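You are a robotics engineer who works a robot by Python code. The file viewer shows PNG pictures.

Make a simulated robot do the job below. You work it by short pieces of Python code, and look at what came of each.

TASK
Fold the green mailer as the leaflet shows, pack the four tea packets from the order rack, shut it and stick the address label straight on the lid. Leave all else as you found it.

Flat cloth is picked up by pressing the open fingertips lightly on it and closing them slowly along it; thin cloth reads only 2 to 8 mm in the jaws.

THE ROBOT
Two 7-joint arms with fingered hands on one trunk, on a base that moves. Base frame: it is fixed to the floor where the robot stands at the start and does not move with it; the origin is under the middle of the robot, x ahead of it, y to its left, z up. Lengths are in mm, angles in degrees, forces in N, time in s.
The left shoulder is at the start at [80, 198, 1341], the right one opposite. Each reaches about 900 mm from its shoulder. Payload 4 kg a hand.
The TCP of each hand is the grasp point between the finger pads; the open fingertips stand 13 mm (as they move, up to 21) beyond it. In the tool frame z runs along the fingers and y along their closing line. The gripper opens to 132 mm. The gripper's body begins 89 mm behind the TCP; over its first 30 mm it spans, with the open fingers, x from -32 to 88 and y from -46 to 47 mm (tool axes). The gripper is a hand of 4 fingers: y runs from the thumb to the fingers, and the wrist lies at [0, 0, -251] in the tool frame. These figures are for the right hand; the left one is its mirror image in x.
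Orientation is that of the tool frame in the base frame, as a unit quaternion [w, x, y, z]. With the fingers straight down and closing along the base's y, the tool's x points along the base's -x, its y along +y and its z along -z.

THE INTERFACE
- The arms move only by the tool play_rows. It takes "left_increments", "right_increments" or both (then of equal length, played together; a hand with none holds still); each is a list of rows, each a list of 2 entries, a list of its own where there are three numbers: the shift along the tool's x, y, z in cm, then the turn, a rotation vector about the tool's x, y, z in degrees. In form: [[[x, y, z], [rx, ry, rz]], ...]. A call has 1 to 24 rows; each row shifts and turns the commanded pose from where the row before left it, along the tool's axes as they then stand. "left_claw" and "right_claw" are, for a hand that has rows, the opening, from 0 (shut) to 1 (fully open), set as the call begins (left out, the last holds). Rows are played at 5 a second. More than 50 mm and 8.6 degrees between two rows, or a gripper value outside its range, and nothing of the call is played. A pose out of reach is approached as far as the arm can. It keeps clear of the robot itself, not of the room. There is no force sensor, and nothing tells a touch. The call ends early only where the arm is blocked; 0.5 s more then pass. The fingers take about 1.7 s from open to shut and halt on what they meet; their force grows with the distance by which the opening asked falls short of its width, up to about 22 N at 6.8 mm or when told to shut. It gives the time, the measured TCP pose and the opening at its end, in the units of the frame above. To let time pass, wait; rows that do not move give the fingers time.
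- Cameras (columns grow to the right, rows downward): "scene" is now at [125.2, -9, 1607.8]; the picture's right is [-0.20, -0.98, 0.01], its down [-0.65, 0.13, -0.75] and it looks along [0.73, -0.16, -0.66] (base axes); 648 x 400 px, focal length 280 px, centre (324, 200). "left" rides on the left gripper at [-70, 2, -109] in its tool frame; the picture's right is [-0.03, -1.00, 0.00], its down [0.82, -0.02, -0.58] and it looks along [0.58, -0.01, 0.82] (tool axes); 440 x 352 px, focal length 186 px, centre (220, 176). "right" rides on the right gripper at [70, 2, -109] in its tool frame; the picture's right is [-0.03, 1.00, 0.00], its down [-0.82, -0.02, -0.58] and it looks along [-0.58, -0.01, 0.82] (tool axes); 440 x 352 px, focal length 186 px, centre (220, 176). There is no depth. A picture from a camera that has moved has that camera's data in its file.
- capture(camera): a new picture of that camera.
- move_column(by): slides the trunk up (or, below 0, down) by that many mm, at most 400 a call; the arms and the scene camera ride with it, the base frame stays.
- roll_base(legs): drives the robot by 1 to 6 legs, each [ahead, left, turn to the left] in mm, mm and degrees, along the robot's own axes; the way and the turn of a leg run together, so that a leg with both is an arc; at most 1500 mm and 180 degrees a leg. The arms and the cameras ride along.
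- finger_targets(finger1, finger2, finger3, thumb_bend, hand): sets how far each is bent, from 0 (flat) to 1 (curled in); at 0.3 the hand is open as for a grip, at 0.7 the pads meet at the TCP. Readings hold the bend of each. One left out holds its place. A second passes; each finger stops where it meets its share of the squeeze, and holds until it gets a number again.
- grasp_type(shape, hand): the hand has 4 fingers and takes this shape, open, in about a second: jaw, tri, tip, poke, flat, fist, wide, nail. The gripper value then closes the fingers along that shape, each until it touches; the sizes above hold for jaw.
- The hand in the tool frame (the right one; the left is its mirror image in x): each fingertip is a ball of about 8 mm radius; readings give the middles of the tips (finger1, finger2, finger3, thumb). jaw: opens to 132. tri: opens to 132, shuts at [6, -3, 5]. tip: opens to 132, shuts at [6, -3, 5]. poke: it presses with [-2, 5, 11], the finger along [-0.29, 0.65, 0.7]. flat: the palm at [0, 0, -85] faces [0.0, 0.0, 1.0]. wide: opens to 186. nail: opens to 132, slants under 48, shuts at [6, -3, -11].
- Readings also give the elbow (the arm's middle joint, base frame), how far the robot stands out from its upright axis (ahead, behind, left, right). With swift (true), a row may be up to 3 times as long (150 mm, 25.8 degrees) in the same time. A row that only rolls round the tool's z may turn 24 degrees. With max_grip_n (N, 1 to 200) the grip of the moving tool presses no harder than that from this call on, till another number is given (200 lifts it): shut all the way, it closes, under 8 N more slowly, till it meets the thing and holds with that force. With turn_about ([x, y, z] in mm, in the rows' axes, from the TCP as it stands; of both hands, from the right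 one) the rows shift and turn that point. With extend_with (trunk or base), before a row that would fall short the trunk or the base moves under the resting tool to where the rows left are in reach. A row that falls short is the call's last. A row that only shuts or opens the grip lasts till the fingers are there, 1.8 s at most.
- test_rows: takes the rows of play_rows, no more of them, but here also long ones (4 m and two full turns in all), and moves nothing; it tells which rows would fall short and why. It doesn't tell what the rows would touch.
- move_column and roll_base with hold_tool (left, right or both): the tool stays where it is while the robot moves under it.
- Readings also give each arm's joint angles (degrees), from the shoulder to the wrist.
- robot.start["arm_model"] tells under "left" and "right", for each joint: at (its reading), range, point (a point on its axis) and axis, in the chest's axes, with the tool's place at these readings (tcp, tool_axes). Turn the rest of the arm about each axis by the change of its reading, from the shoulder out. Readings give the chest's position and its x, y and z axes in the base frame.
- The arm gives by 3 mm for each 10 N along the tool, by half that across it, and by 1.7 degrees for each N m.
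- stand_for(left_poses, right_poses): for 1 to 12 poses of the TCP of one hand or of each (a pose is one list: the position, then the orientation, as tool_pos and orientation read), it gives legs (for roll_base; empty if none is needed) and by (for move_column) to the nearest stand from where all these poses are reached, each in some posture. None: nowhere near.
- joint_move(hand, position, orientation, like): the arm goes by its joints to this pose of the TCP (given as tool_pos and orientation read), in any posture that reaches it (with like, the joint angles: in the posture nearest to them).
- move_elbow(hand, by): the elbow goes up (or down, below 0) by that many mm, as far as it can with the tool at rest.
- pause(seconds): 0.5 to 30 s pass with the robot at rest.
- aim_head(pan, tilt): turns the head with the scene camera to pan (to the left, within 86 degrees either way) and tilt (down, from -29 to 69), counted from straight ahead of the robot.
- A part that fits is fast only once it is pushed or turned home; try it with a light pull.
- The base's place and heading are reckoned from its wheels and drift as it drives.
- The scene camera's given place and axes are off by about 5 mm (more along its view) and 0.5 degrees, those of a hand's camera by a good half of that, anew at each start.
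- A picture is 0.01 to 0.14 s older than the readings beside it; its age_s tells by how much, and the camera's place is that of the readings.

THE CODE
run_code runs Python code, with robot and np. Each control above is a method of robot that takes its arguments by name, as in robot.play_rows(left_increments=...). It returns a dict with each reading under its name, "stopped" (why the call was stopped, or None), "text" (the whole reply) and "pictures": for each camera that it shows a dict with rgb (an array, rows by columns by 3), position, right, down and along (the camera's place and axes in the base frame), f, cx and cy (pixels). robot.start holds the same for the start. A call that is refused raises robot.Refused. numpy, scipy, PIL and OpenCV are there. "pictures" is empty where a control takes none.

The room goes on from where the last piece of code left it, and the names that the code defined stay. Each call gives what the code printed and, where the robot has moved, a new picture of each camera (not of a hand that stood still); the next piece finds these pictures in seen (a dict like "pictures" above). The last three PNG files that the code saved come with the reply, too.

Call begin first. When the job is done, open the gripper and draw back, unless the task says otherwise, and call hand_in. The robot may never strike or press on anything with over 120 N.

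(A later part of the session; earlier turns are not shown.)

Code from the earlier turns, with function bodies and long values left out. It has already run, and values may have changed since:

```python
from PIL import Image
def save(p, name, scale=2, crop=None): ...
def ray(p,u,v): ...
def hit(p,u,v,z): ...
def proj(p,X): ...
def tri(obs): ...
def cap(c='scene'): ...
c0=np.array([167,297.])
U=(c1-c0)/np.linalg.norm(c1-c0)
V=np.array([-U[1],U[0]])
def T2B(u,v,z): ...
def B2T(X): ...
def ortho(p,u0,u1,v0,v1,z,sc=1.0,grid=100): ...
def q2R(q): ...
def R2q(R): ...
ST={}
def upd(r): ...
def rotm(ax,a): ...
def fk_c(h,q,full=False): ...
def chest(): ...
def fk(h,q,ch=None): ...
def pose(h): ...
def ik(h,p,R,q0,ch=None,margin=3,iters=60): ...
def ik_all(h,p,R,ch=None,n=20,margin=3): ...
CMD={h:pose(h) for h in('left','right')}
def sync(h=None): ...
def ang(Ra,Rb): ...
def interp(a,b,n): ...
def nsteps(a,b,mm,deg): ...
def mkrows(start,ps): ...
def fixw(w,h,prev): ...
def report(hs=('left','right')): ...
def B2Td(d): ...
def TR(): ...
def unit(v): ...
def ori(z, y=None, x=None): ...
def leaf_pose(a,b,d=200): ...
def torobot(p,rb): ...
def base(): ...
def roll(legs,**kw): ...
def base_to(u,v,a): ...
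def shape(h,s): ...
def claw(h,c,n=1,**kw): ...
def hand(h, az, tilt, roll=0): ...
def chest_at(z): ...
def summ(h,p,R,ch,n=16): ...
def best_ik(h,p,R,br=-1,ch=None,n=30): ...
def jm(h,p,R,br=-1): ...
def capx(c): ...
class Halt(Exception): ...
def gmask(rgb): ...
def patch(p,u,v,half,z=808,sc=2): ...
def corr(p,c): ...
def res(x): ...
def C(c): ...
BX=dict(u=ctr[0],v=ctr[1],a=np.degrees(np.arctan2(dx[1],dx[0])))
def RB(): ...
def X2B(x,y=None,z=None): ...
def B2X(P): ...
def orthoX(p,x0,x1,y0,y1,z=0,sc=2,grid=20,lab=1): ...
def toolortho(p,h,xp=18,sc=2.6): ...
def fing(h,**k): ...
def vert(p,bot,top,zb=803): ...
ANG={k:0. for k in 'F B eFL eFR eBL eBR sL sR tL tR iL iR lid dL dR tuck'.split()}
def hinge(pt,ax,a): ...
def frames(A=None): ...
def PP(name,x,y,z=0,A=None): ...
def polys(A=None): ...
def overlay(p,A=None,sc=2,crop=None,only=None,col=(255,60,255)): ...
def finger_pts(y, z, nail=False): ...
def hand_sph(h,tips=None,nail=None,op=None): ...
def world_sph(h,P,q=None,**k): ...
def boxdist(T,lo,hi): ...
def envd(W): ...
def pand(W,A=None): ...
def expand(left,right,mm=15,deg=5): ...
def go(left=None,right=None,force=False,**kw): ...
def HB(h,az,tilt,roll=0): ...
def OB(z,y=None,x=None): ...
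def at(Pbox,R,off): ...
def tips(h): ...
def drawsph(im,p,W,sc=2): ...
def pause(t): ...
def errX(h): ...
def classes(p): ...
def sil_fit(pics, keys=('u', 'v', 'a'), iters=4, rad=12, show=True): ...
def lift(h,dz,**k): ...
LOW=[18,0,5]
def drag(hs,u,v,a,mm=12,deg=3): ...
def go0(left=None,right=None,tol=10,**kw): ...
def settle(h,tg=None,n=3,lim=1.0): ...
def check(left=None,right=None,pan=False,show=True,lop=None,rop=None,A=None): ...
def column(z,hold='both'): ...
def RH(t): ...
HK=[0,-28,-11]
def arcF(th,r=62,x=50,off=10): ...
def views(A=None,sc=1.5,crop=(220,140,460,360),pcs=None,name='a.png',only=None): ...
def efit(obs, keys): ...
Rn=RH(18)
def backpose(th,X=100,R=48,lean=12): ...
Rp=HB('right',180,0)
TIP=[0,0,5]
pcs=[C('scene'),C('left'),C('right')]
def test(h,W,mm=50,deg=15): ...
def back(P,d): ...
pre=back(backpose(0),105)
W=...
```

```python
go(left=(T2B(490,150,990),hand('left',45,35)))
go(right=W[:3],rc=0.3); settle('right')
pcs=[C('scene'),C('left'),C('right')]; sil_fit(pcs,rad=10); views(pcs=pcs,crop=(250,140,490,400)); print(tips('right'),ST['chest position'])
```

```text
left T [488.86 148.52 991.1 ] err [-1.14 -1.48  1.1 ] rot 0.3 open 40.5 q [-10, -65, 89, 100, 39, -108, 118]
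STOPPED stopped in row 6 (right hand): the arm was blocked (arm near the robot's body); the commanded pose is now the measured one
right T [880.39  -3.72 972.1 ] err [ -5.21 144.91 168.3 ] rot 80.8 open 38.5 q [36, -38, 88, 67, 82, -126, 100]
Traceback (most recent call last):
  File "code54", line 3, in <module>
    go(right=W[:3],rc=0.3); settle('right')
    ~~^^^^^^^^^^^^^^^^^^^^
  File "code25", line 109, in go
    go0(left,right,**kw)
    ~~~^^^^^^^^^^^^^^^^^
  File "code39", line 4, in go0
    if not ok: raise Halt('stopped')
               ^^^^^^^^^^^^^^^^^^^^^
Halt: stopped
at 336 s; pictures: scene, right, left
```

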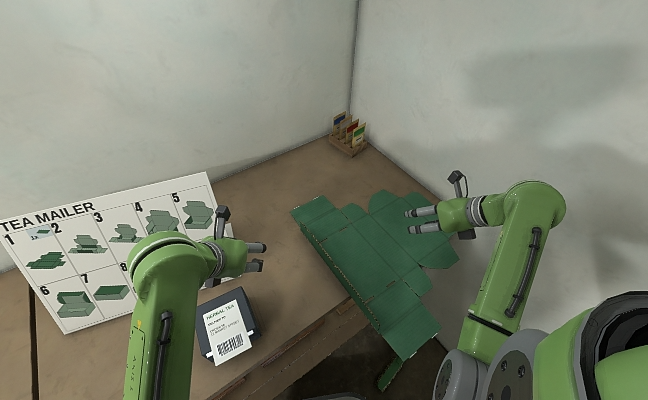

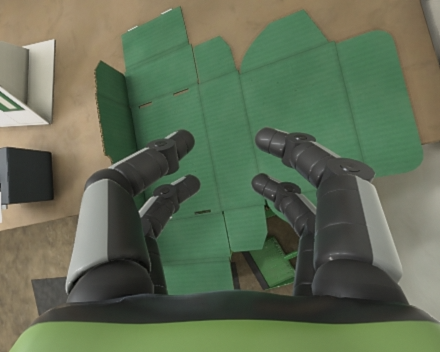

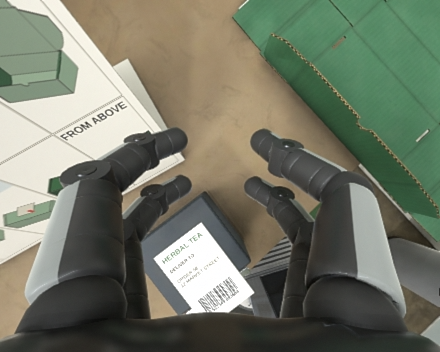

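```python
def chest_for(u,v,a,z):
    cp,cR=chest(); b=base(); Rz=rotm([0,0,1],np.radians(a-b[2])); o=T2B(b[0],b[1],0); p=T2B(u,v,0)+Rz@(cp-o); p[2]=z; return p,Rz@cR
print(base(),ST['chest position'])
for cfg in [(335,-320,35,1293),(335,-320,35,1230),(300,-330,35,1230),(300,-330,45,1250)]:
    ch=chest_for(*cfg); print(cfg)
    for P in [pre,backpose(0),backpose(70),backpose(140)]:
        print('  ',[q for q in summ('right',*P,ch) if q[5]<0])
```

```text
[ 396.13 -300.17   62.84] [307.1, -168.0, 1271.7]
(335, -320, 35, 1293)
   [[30, 41, -17, 26, 125, -116, 89]]
   [[15, 41, -12, 19, 127, -100, 78]]
   [[12, -11, 37, 53, 105, -81, 36]]
   [[2, -21, 22, 78, 105, -54, -45]]
(335, -320, 35, 1230)
   [[30, 8, 31, 29, 127, -117, 106]]
   [[15, 8, 38, 18, 124, -99, 94]]
   [[12, -13, 36, 69, 102, -84, 51]]
   [[2, -27, 29, 87, 95, -55, -31]]
(300, -330, 35, 1230)
   [[29, 24, 28, 5, 126, -115, 95]]
   [[16, 26, 26, 5, 125, -100, 87]]
   [[12, -1, 25, 69, 102, -85, 51]]
   [[4, -24, 36, 76, 97, -57, -32]]
(300, -330, 45, 1250)
   [[43, 21, 27, 9, 126, -120, 96]]
   [[29, 20, 30, 5, 125, -104, 87]]
   [[26, -4, 20, 75, 104, -89, 51]]
   [[18, -24, 26, 84, 100, -61, -34]]
at 336 s; pictures: none, as the robot has not moved
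```

```python
S_before=C('scene')
b=base(); t=np.radians(b[2]); d=np.array([330,-322])-b[:2]
roll([[float(d@[np.cos(t),np.sin(t)]),float(d@[-np.sin(t),np.cos(t)]),0]])
roll([[0,0,36-base()[2]]])
upd(robot.aim_head(pan=5,tilt=52)); report()
S_after=C('scene')
Image.fromarray(np.hstack([ortho(S_before,420,1150,-230,620,802,1.0),ortho(S_after,420,1150,-230,620,802,1.0)])).save('a.png')
b0=dict(BX); sil_fit([S_after,C('left')],rad=25,iters=5); print(b0)
```

```text
stopped None base [ 325.63 -325.09   62.54]
stopped None base [ 329.84 -320.7    35.74]
left T [614.84  34.91 990.3 ] err [-0.2  0.1  0. ] rot 0.3 open 40.5 q [-10, -66, 90, 99, 39, -107, 117]
right T [ 894.76 -278.26  973.1 ] err [-0.18  0.24  0.  ] rot 0.1 open 38.5 q [36, -38, 88, 68, 82, -126, 100]
fit {'u': 744.4, 'v': 62.8, 'a': -90.9} n 231 med 0.26
{'u': 748.2701495696706, 'v': 57.13733733963789, 'a': -91.26022637459276}
at 341 s; pictures: scene, right, left, a.png
```

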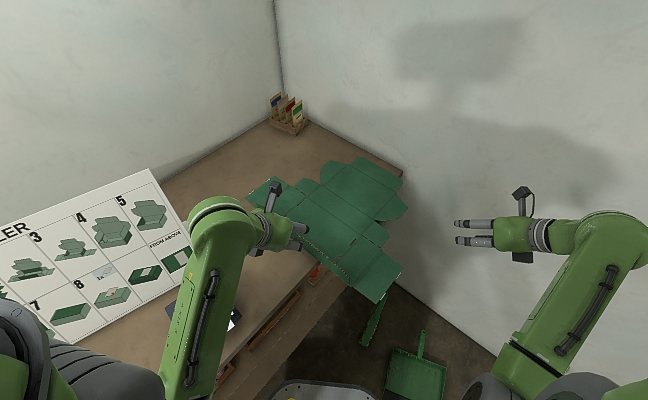

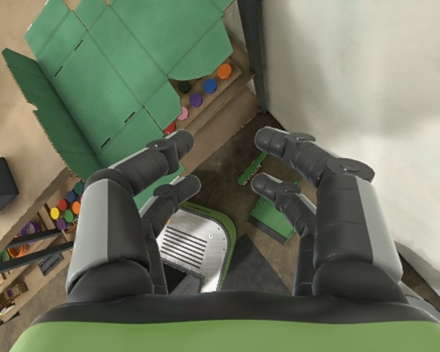

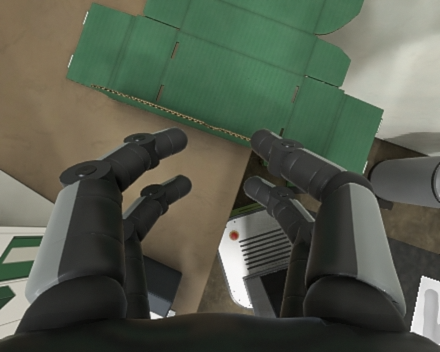

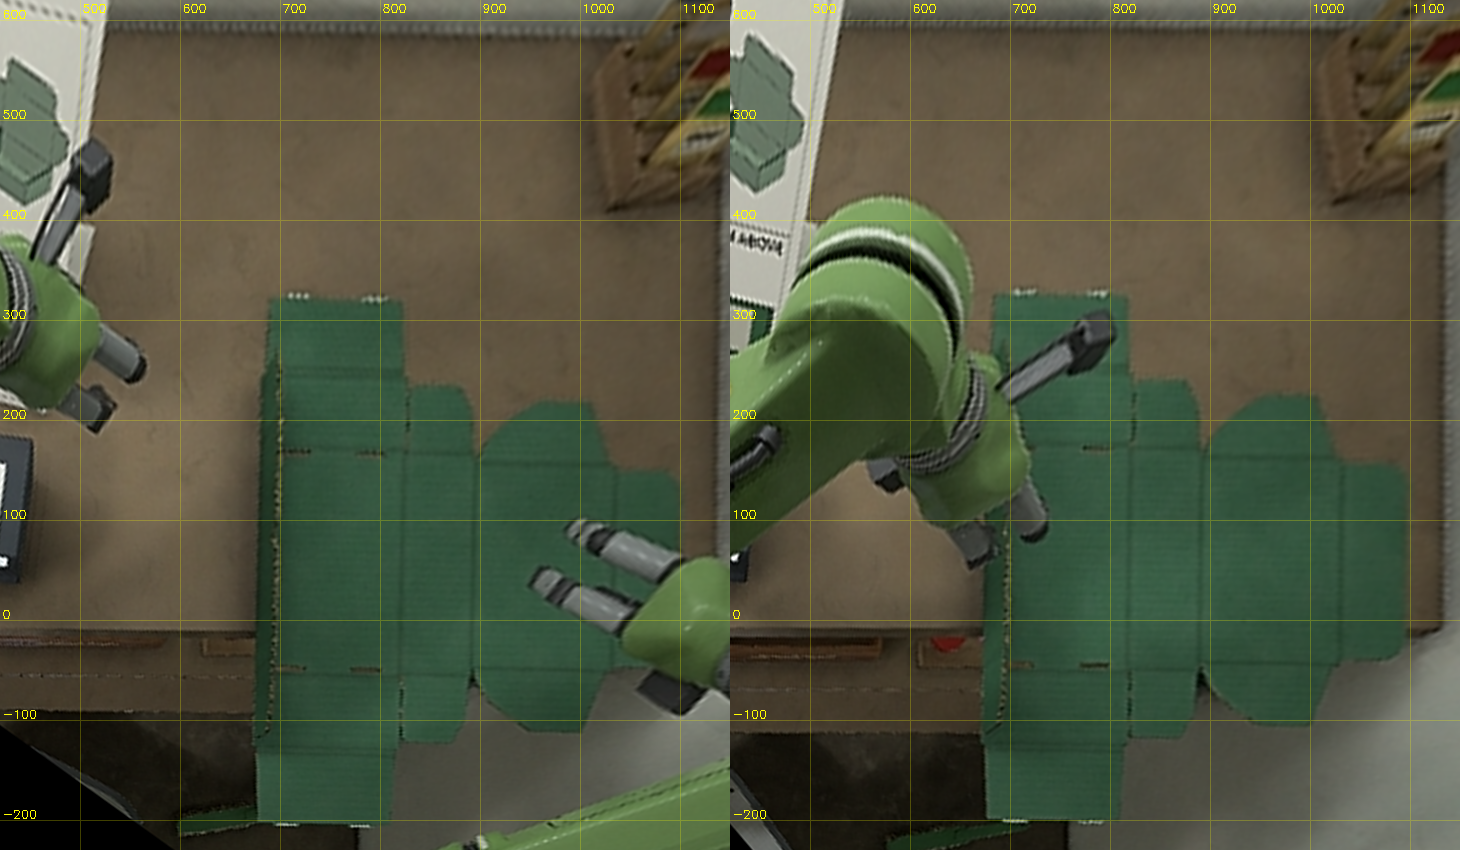

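```python
def reg(du,dv):
    global c0
    c0=c0+du*U+dv*V; BX['u']-=du; BX['v']-=dv
reg(-4,5)
go(left=(T2B(520,170,990),hand('left',40,35)))
pre=back(backpose(0),105)
W=[(T2B(910,-200,900),hand('right',98,70,65)),(pre[0]+[0,0,50],pre[1]),pre]
test('right',W+[backpose(t) for t in (0,30,60,90,120,140)])
go(right=W,rc=0.3); settle('right')
pcs=[C('scene'),C('left'),C('right')]; sil_fit(pcs[:2],rad=10); views(pcs=pcs,crop=(220,120,480,360)); print(tips('right'),ST['chest position'])
```

```text
STOPPED stopped in row 4 (left hand): the arm was blocked (arm near the robot's body); the commanded pose is now the measured one
left T [580.69  85.53 989.4 ] err [ 60.69 -84.47  -0.6 ] rot 13.6 open 40.4 q [3, -67, 89, 102, 42, -108, 114]
Traceback (most recent call last):
  File "code57", line 6, in <module>
    go(left=(T2B(520,170,990),hand('left',40,35)))
    ~~^^^^^^^^^^^^^^^^^^^^^^^^^^^^^^^^^^^^^^^^^^^^
  File "code25", line 109, in go
    go0(left,right,**kw)
    ~~~^^^^^^^^^^^^^^^^^
  File "code39", line 4, in go0
    if not ok: raise Halt('stopped')
               ^^^^^^^^^^^^^^^^^^^^^
Halt: stopped
at 343 s; pictures: scene, left
```

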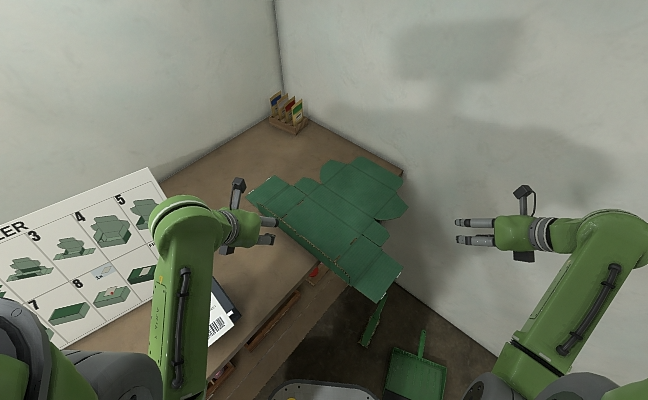

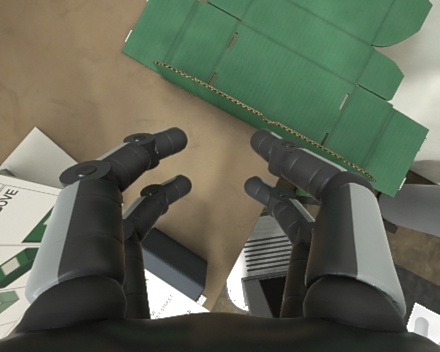

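```python
go(left=[(T2B(640,130,990),hand('left',25,38)),(T2B(690,290,960),hand('left',25,38))])
for by in (-25,):
    r=upd(robot.move_elbow(hand='right',by=by)); print(r['stopped'],ST['right_joint angles'],ST['right_elbow'],ST['chest position'])
pre=back(backpose(0),105)
W=[(T2B(910,-200,900),hand('right',98,70,65)),(pre[0]+[0,0,50],pre[1]),pre]
test('right',W+[backpose(t) for t in (0,30,60,90,120,140)])
check(right=W[:1])
```

```text
left T [690.18 290.42 959.5 ] err [ 0.18  0.42 -0.5 ] rot 0.1 open 40.4 q [16, -11, 77, 49, 45, -95, 94]
None [36.2, -39.3, 90.0, 66.2, 81.3, -124.7, 98.4] [348.8, -379.3, 1063.8] [245.9, -150.4, 1273.0]
every row is in reach
check {} ik {'right': 0.0} {'right': [35, -11, 67, 29, 109, -117, 98]}
at 346 s; pictures: scene, left
```

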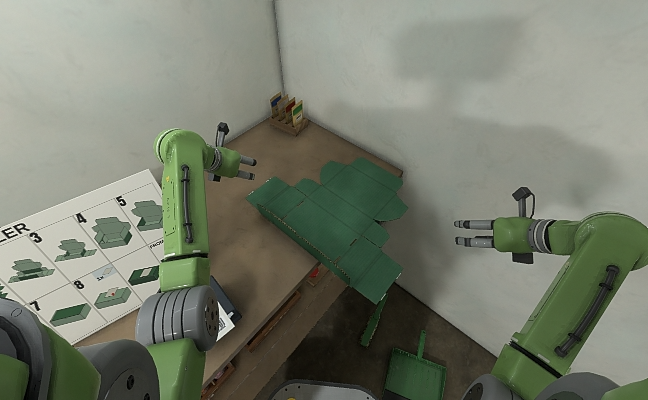

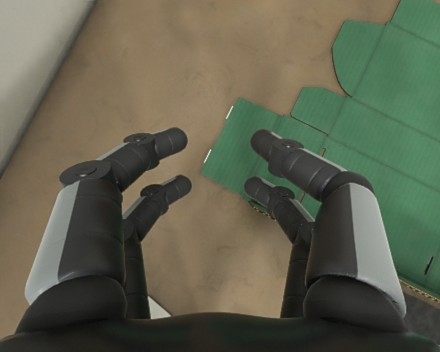

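```python
r=upd(robot.move_elbow(hand='right',by=-40)); print(r['stopped'],ST['right_joint angles'],ST['right_elbow'],ST['chest position']); sync('right')
go(right=W,rc=0.3); settle('right')
pcs=[C('scene'),C('left'),C('right')]; sil_fit(pcs[:2],rad=10); views(pcs=pcs,crop=(220,120,480,360)); print(tips('right'),ST['chest position'])
```

```text
None [36.2, -39.3, 90.0, 66.2, 81.3, -124.7, 98.4] [348.8, -379.3, 1063.8] [245.7, -150.6, 1273.0]
right T [ 887.18 -145.53  802.3 ] err [ 0.2   1.62 -1.5 ] rot 0.4 open 38.5 q [30, 22, 21, 8, 126, -116, 90]
fit {'u': 748.1, 'v': 57.1, 'a': -90.9} n 301 med 0.39
[[192.82 157.61 -29.17]
 [200.18 122.58 -29.78]
 [199.82 122.58  26.32]
 [192.06 158.04  26.14]] [245.4, -151.2, 1273.6]
at 353 s; pictures: scene, right, a.png
```

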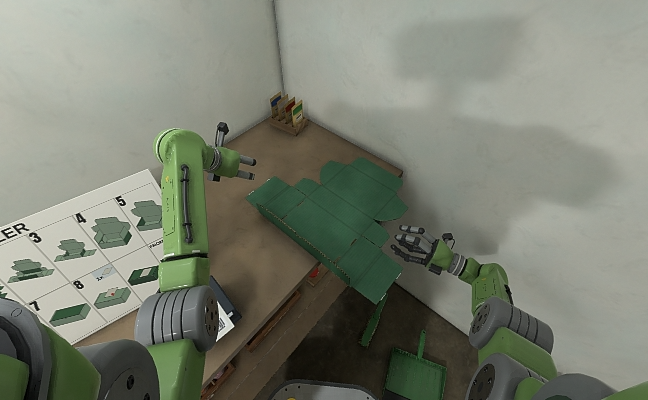

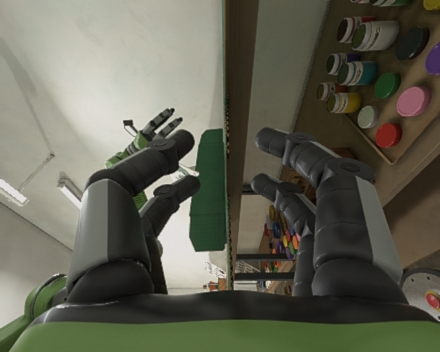

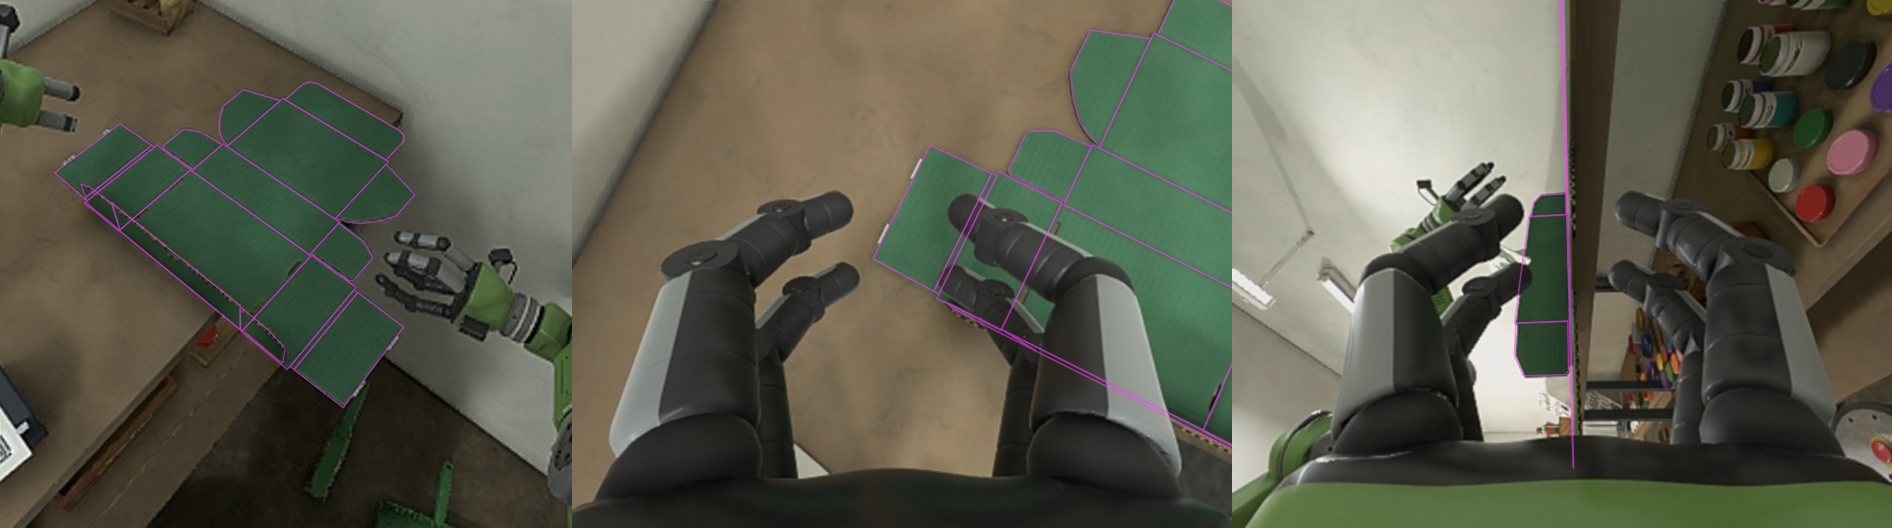

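```python
def backpose(th,X=102,R=45,lean=13,dz=-1.0):
    t=np.radians(th); er=np.array([0,np.cos(t),np.sin(t)]); l=np.radians(lean)
    z=-np.array([1,0,0])*np.cos(l)-er*np.sin(l); n=np.array([0,-np.sin(t),np.cos(t)])
    return (X2B(np.array([X,72,dz])+er*R-n*1.2),OB(z,x=er))
go(right=backpose(0),mm=15); settle('right')
claw('right',0); print(tips('right'))
go(right=[backpose(t) for t in range(10,61,10)],mm=15,deg=5,tol=None); print(tips('right'))
pcs=views({'B':56},crop=(220,100,480,340))
```

```text
right T [860.67 -45.65 801.5 ] err [-2.93  1.01 -1.3 ] rot 0.1 open 38.5 q [16, 22, 18, 15, 126, -102, 86]
[[ 91.73 131.67 -11.6 ]
 [ 99.37  96.59 -10.71]
 [ 98.73  96.67   3.1 ]
 [ 91.84 131.6    3.7 ]]
right T [840.97 -47.01 843.2 ] err [-1.17 -0.66  0.83] rot 0.6 open 0.0 q [14, -11, 41, 51, 107, -85, 49]
[[ 93.61 111.    47.73]
 [102.31  90.1   19.36]
 [100.98  80.5   25.11]
 [ 94.56 102.    55.14]]
at 361 s; pictures: scene, right, a.png
```

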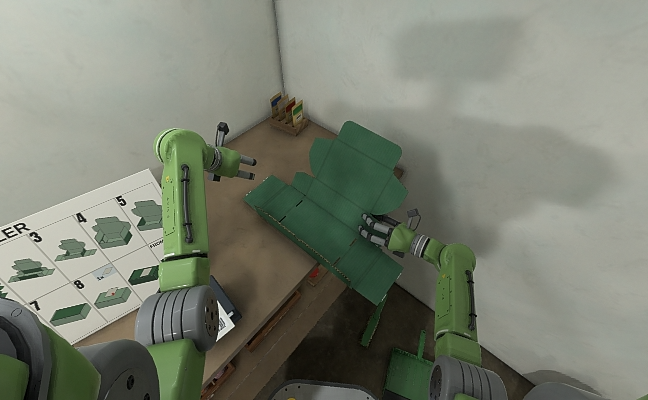

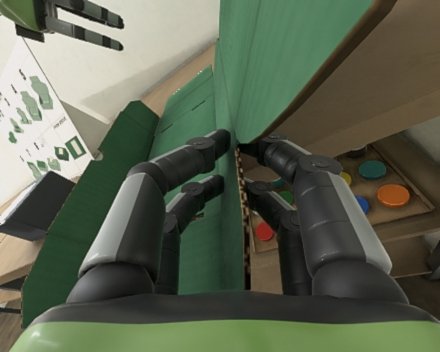

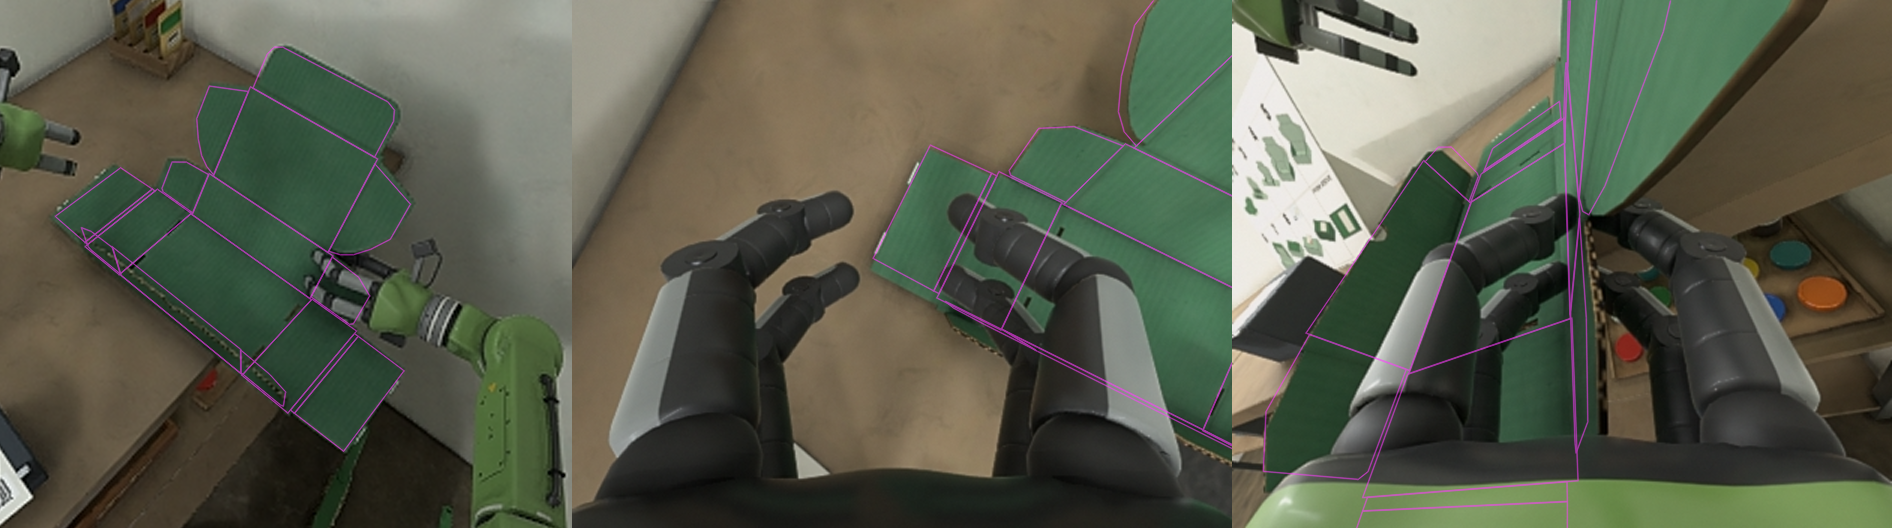

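```python
Rh=hand('left',2,35)
go(left=[at([-238,-5,60],Rh,LOW),at([-238,-5,25],Rh,LOW)],lc=0.15)
go(left=at([-238,-5,4],Rh,LOW),tol=None,force=True,mm=8); print(errX('left'),tips('left')[1:3])
go(right=[backpose(t) for t in range(70,111,10)],mm=15,deg=5,tol=None); print(tips('right'))
pcs=views({'B':105},crop=(220,80,480,320))
```

```text
left T [761.01 296.   845.1 ] err [2.42 0.45 0.68] rot 0.3 open 21.5 q [15, 16, 48, 29, 51, -82, 61]
left T [761.1  297.06 827.3 ] err [2.51 1.51 3.88] rot 0.5 open 21.6 q [15, 18, 44, 28, 50, -78, 57]
[-1.55  2.48  3.88] [[-258.28   -3.04    7.73]
 [-222.29   -1.84    7.5 ]]
right T [803.37 -44.62 847.6 ] err [-0.97  1.15  0.9 ] rot 0.4 open 0.0 q [7, -24, 37, 69, 99, -65, -4]
[[ 92.24  59.44  60.68]
 [100.76  69.34  27.71]
 [ 99.35  57.99  23.55]
 [ 91.65  48.32  56.15]]
at 367 s; pictures: scene, right, left, a.png
```

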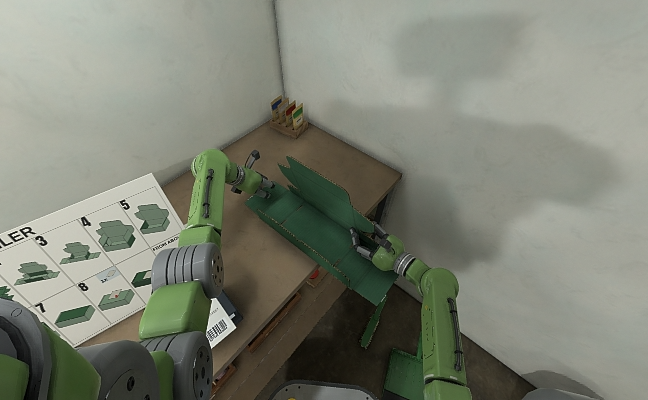

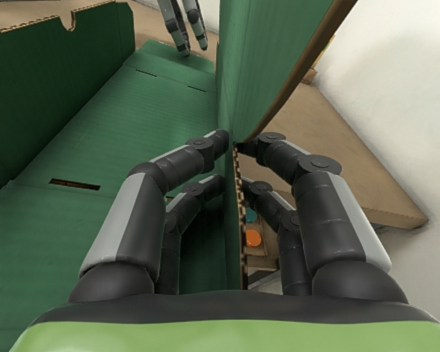

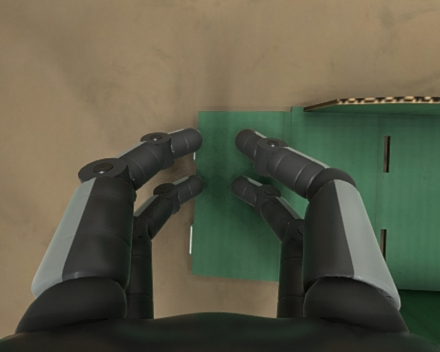

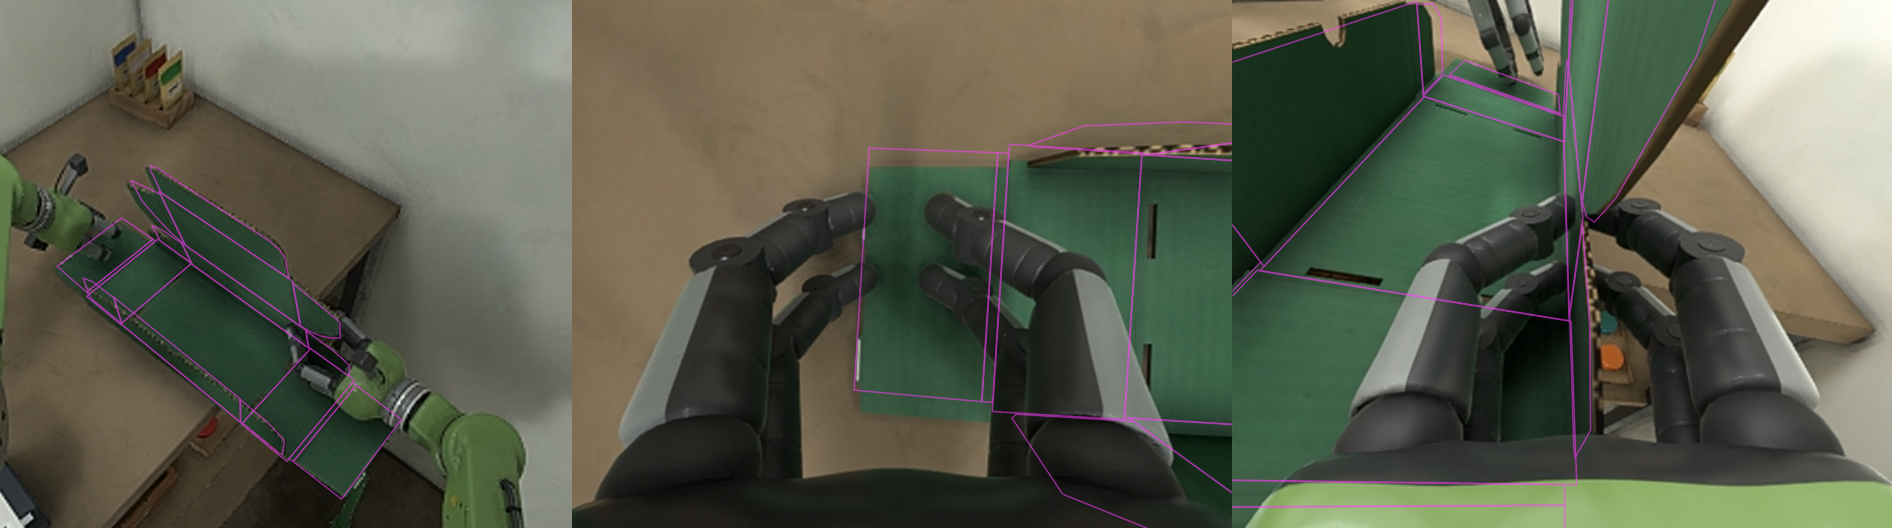

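```python
go(right=[backpose(t) for t in (120,130,139)],mm=15,deg=5,tol=None); print(tips('right'),errX('right'))
pm=views({'B':134},crop=(220,80,480,320))
go(right=[backpose(t) for t in (125,110,100,90)],mm=15,deg=6,tol=None)
claw('right',0.3)
ANG['B']=90; pcs=[C('scene'),C('left'),C('right')]; sil_fit(pcs[:2],rad=14); views(pcs=pcs,name='b.png',crop=(220,80,480,320))
```

```text
right T [786.23 -46.06 837.5 ] err [ 0.8  -0.57  3.07] rot 2.0 open 0.0 q [3, -26, 29, 76, 102, -53, -40]
[[ 93.9   34.37  50.5 ]
 [102.87  56.63  23.69]
 [ 99.59  48.3   13.83]
 [ 94.21  25.49  41.96]] [0.56 0.8  3.07]
right T [819.97 -45.46 848.8 ] err [ 0.17  0.55 -0.2 ] rot 0.4 open 0.0 q [10, -20, 40, 63, 100, -73, 19]
fit {'u': 744.1, 'v': 55.4, 'a': -89.8} n 176 med 0.33
at 373 s; pictures: scene, right, a.png, b.png
```

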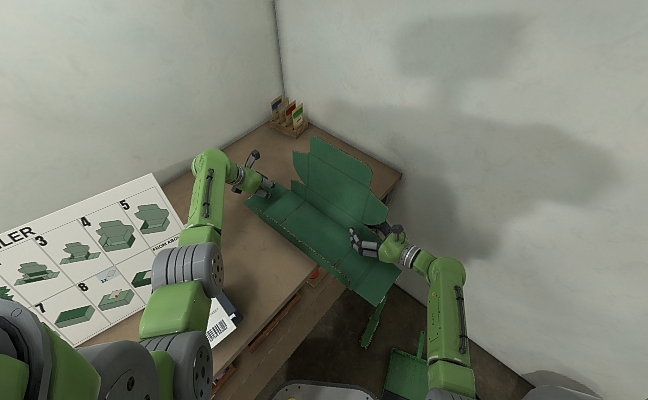

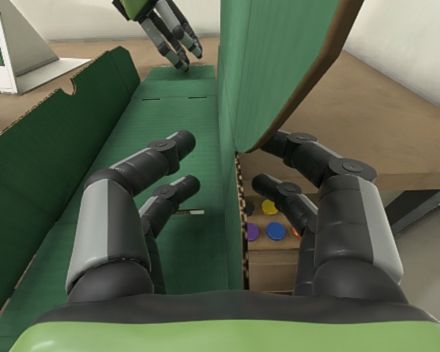

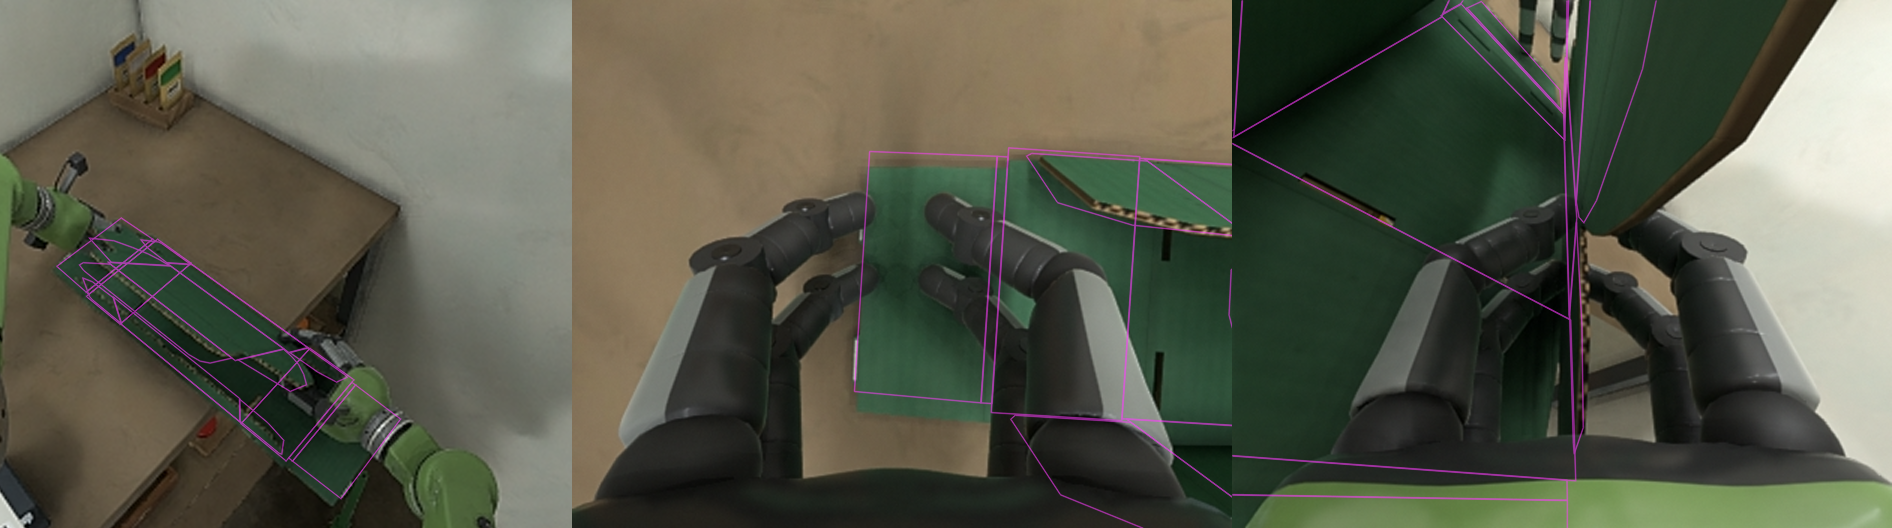

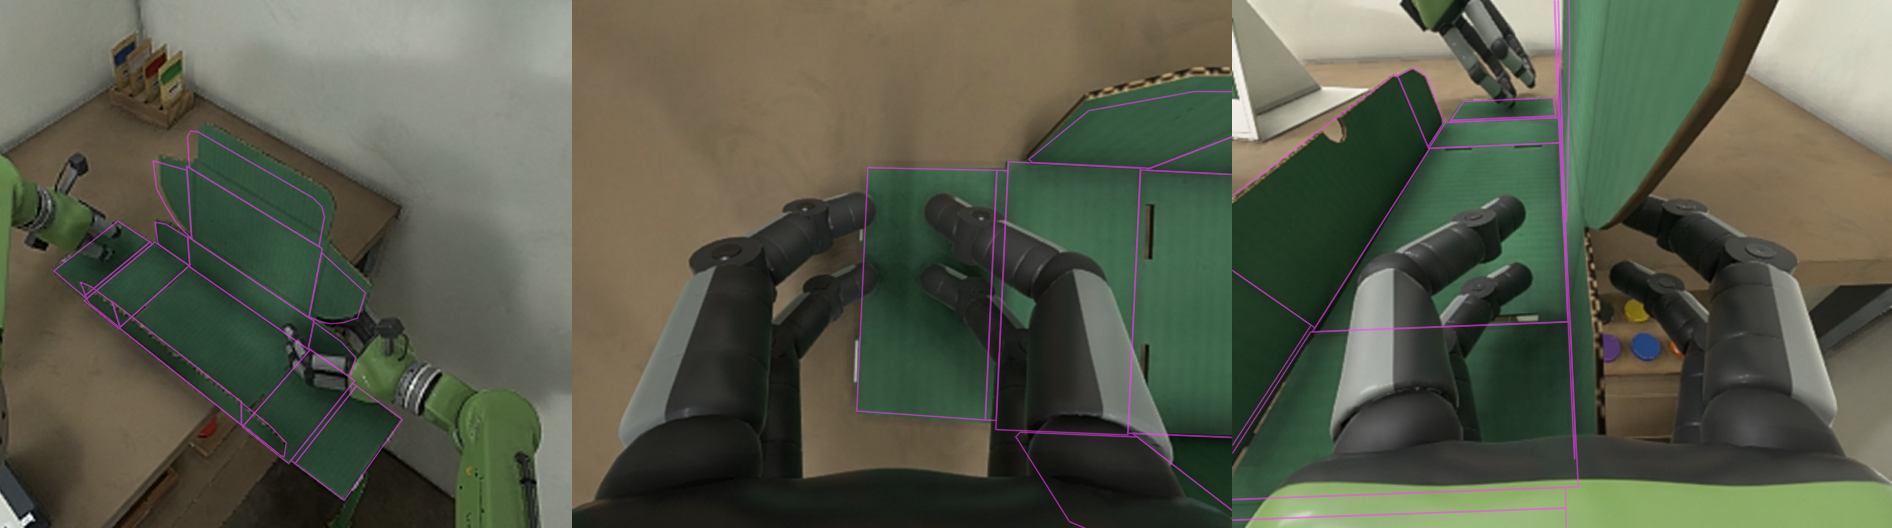

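```python
sil_fit([pcs[0]],keys=('B',),rad=25,iters=4)
go(right=backpose(85,X=97,R=62),mm=10); settle('right'); claw('right',0)
def bp2(t): return backpose(t,X=97,R=62,dz=0)
for th in (135,140):
    W=world_sph('right',bp2(th),op=0); print(th,{k:v for k,v in pand(W,{'B':th}).items() if v[0]<8})
go(right=[bp2(t) for t in (95,105,115,125,138)],mm=15,deg=5,tol=None); print(tips('right'),errX('right'))
pm=views({'B':134},crop=(220,80,480,320))
go(right=[bp2(t) for t in (125,110,100,90)],mm=15,deg=6,tol=None)
claw('right',0.3)
ANG['B']=90; pcs=[C('scene'),C('left'),C('right')]; sil_fit(pcs[:2],keys=('u','v','a','B'),rad=14); views(pcs=pcs,name='b.png',crop=(220,80,480,320))
```

```text
fit {'B': 85.9} n 186 med 0.25
right T [823.34 -40.44 865.7 ] err [0.27 0.86 0.04] rot 0.6 open 40.0 q [11, -19, 42, 62, 100, -77, 26]
135 {'B': (-2.2, 18), 'lid': (-2.2, 27), 'eBR': (4.6, 19), 'sR': (0.5, 23), 'dR': (4.7, 28)}
140 {'base': (7.6, 21), 'B': (-2.2, 18), 'lid': (-2.2, 27), 'eBR': (4.6, 19), 'sR': (-5.2, 23), 'iR': (6.3, 36), 'dR': (4.7, 28)}
right T [769.72 -42.16 846.1 ] err [-1.49 -0.68 -1.28] rot 0.5 open 0.0 q [2, -27, 29, 79, 102, -54, -40]
[[88.77 19.86 59.45]
 [97.52 44.28 34.2 ]
 [97.47 35.   23.99]
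 [89.55 10.41 51.01]] [ 0.67 -1.49 -1.28]
right T [816.2  -41.41 867.7 ] err [-1.48 -0.08  0.7 ] rot 0.4 open 0.0 q [10, -20, 41, 65, 100, -76, 22]
fit {'u': 740.7, 'v': 56.4, 'a': -90.7, 'B': 87.1} n 219 med 0.34
at 383 s; pictures: scene, right, a.png, b.png
```

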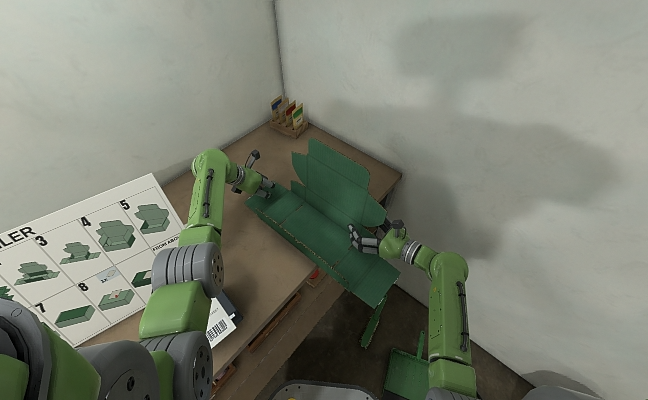

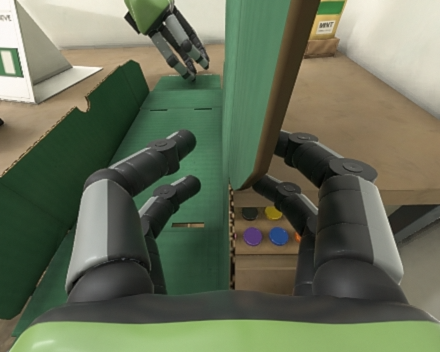

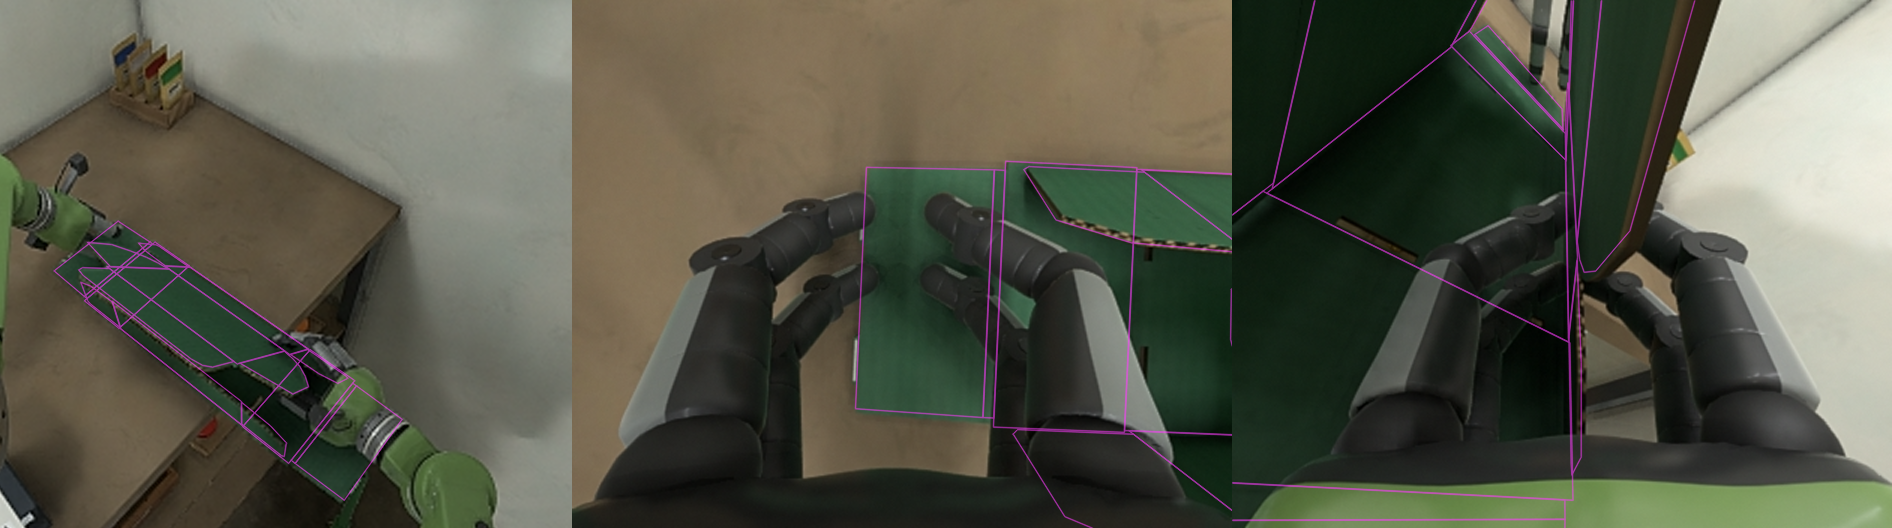

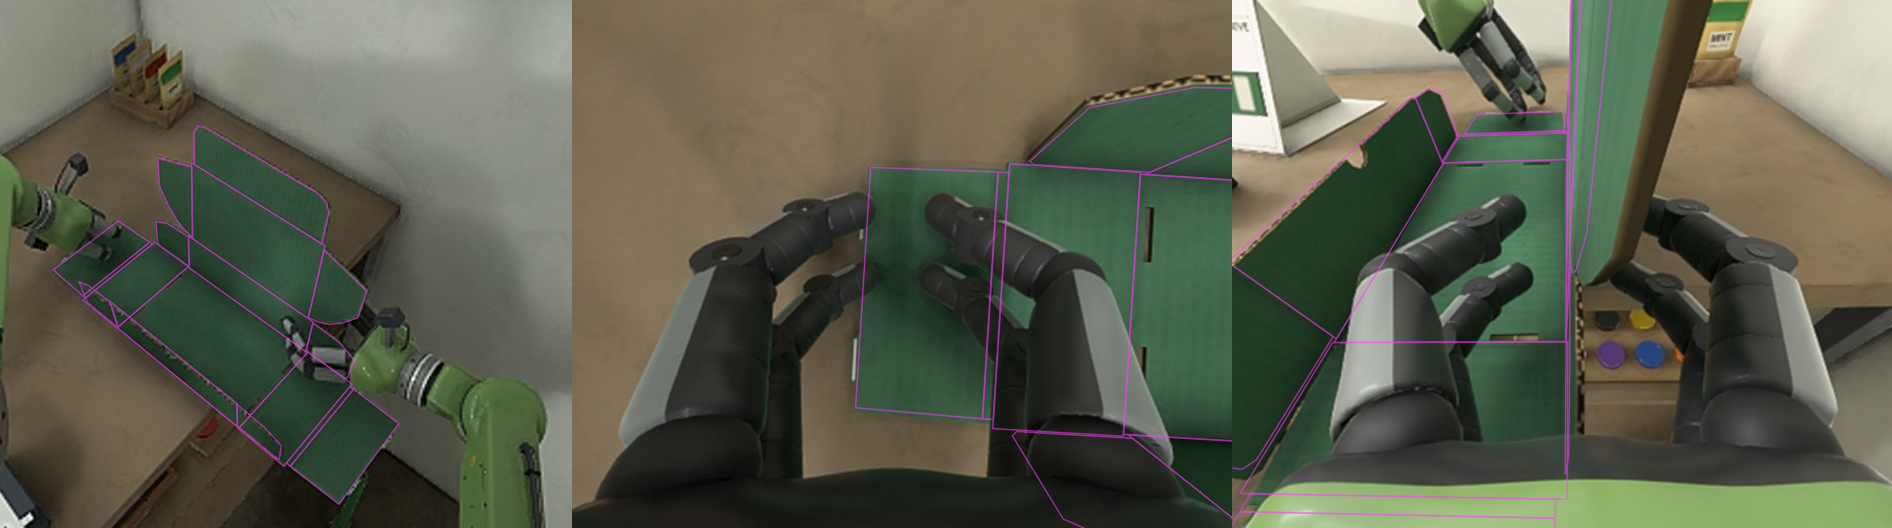

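```python
ANG['B']=87
go(right=back(CMD['right'],110),mm=20)
Re=HB('right',180,77)
go(right=at([225,0,50],Re,TIP)); shape('right','wide'); print(ST['right_opening'])
check(right=[at([200,0,36],Re,TIP),at([148,0,36],Re,TIP)],pan=True)
go(right=at([200,0,36],Re,TIP)); settle('right')
go(right=at([148,0,36],Re,TIP),mm=15); print(tips('right'))
views(crop=(220,80,480,320))
```

```text
right T [ 816.15 -148.51  893.4 ] err [-1.89 -0.    1.66] rot 0.4 open 40.8 q [28, -29, 46, 72, 108, -100, 31]
right T [ 738.03 -175.25  854.5 ] err [ 0.19 -1.8  -1.62] rot 0.3 open 40.8 q [32, -42, 44, 79, 110, -102, 24]
162.4
check {'r.eFR': 4, 'r.eBR': 6} ik {'right': 0.0} {'right': [12, -36, 41, 76, 101, -75, 17]}
right T [ 739.53 -150.67  841.1 ] err [ 1.38 -2.22 -1.02] rot 0.5 open 185.6 q [27, -40, 42, 77, 107, -94, 20]
right T [736.51 -96.14 840.6 ] err [-2.28  0.31 -1.52] rot 0.3 open 185.6 q [13, -37, 40, 76, 103, -77, 16]
[[ 160.56  101.38   55.71]
 [ 168.34   99.97   20.87]
 [ 169.2  -104.23   21.05]
 [ 162.81 -103.72   56.11]]
at 391 s; pictures: scene, right, a.png
```

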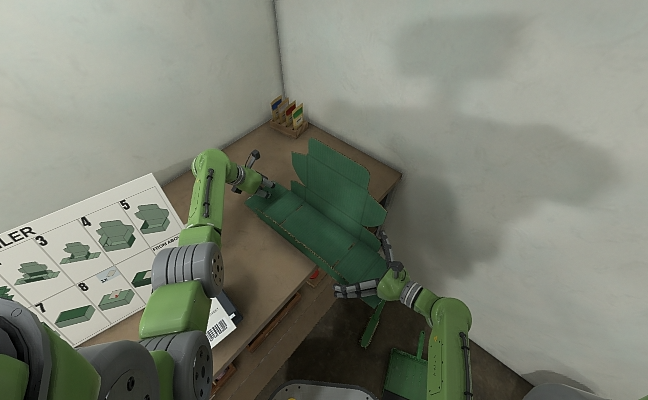

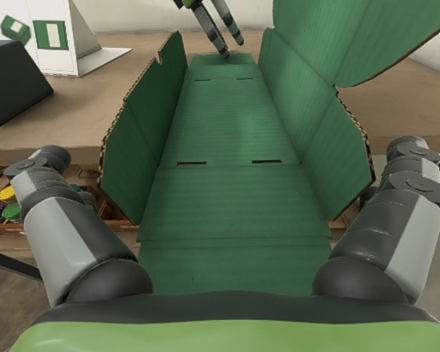

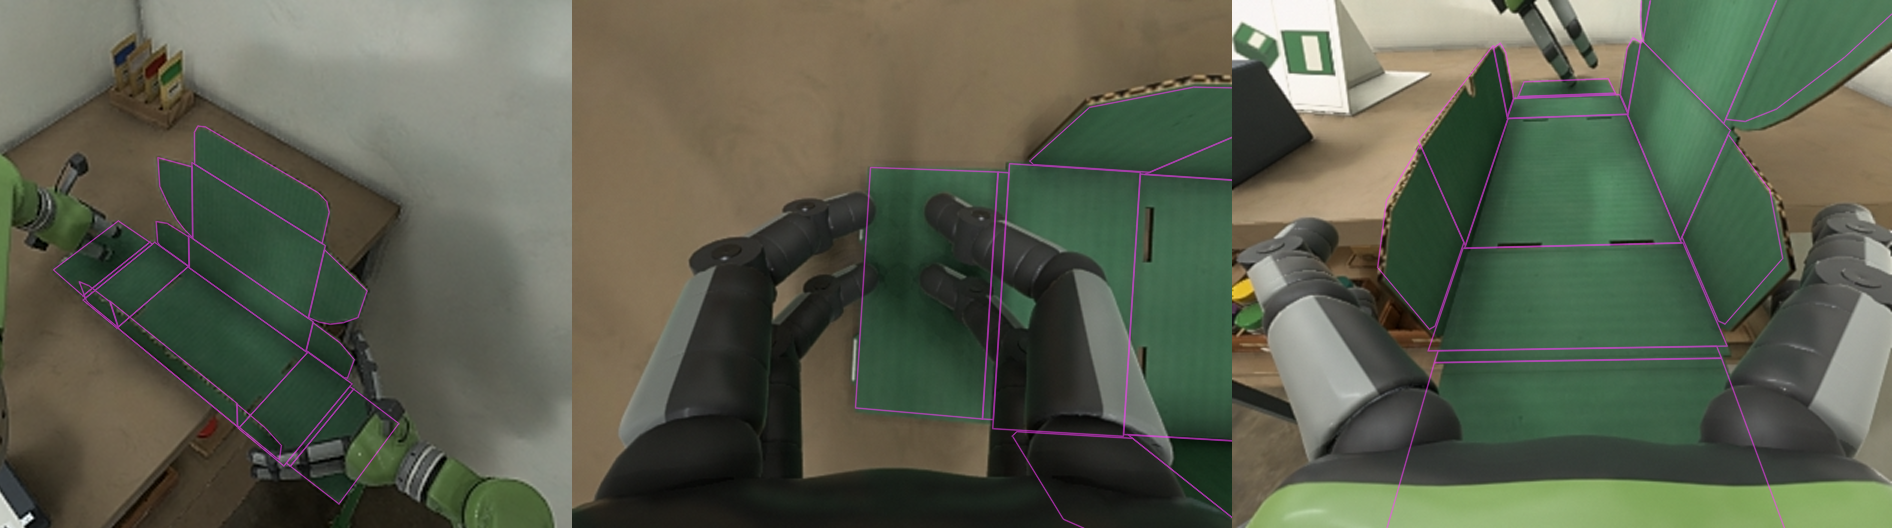

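```python
claw('right',0.5); claw('right',0.25); print(ST['right_opening'],tips('right'))
p1=C('right')
go(right=at([115,0,36],Re,TIP),mm=12,tol=None); p2=C('right')
go(right=at([80,0,36],Re,TIP),mm=12,tol=None); p3=C('right'); print(tips('right'))
go(right=at([150,0,36],Re,TIP),mm=20,tol=None); p4=C('right')
ANG.update(eFR=90,eBR=90)
Image.fromarray(np.hstack([p1['rgb'],p2['rgb'],p3['rgb'],overlay(p4,sc=1)])).save('a.png')
```

```text
54.5 [[144.26  35.27  52.97]
 [152.34  28.96  17.25]
 [153.11 -27.34  16.77]
 [145.16 -40.62  51.54]]
right T [738.11 -63.01 842.4 ] err [-1.09  0.45  0.28] rot 0.4 open 35.5 q [6, -34, 40, 75, 100, -69, 15]
right T [736.33 -29.02 841.9 ] err [-3.31 -0.57 -0.22] rot 0.4 open 50.3 q [0, -31, 39, 73, 98, -62, 15]
[[ 76.48  31.04  53.44]
 [ 84.6   27.75  18.76]
 [ 84.29 -40.55  17.85]
 [ 76.76 -34.26  53.08]]
right T [ 736.48 -100.78  844.7 ] err [-2.29 -2.33  2.58] rot 0.2 open 47.3 q [14, -37, 40, 78, 103, -78, 16]
at 397 s; pictures: scene, right, a.png
```

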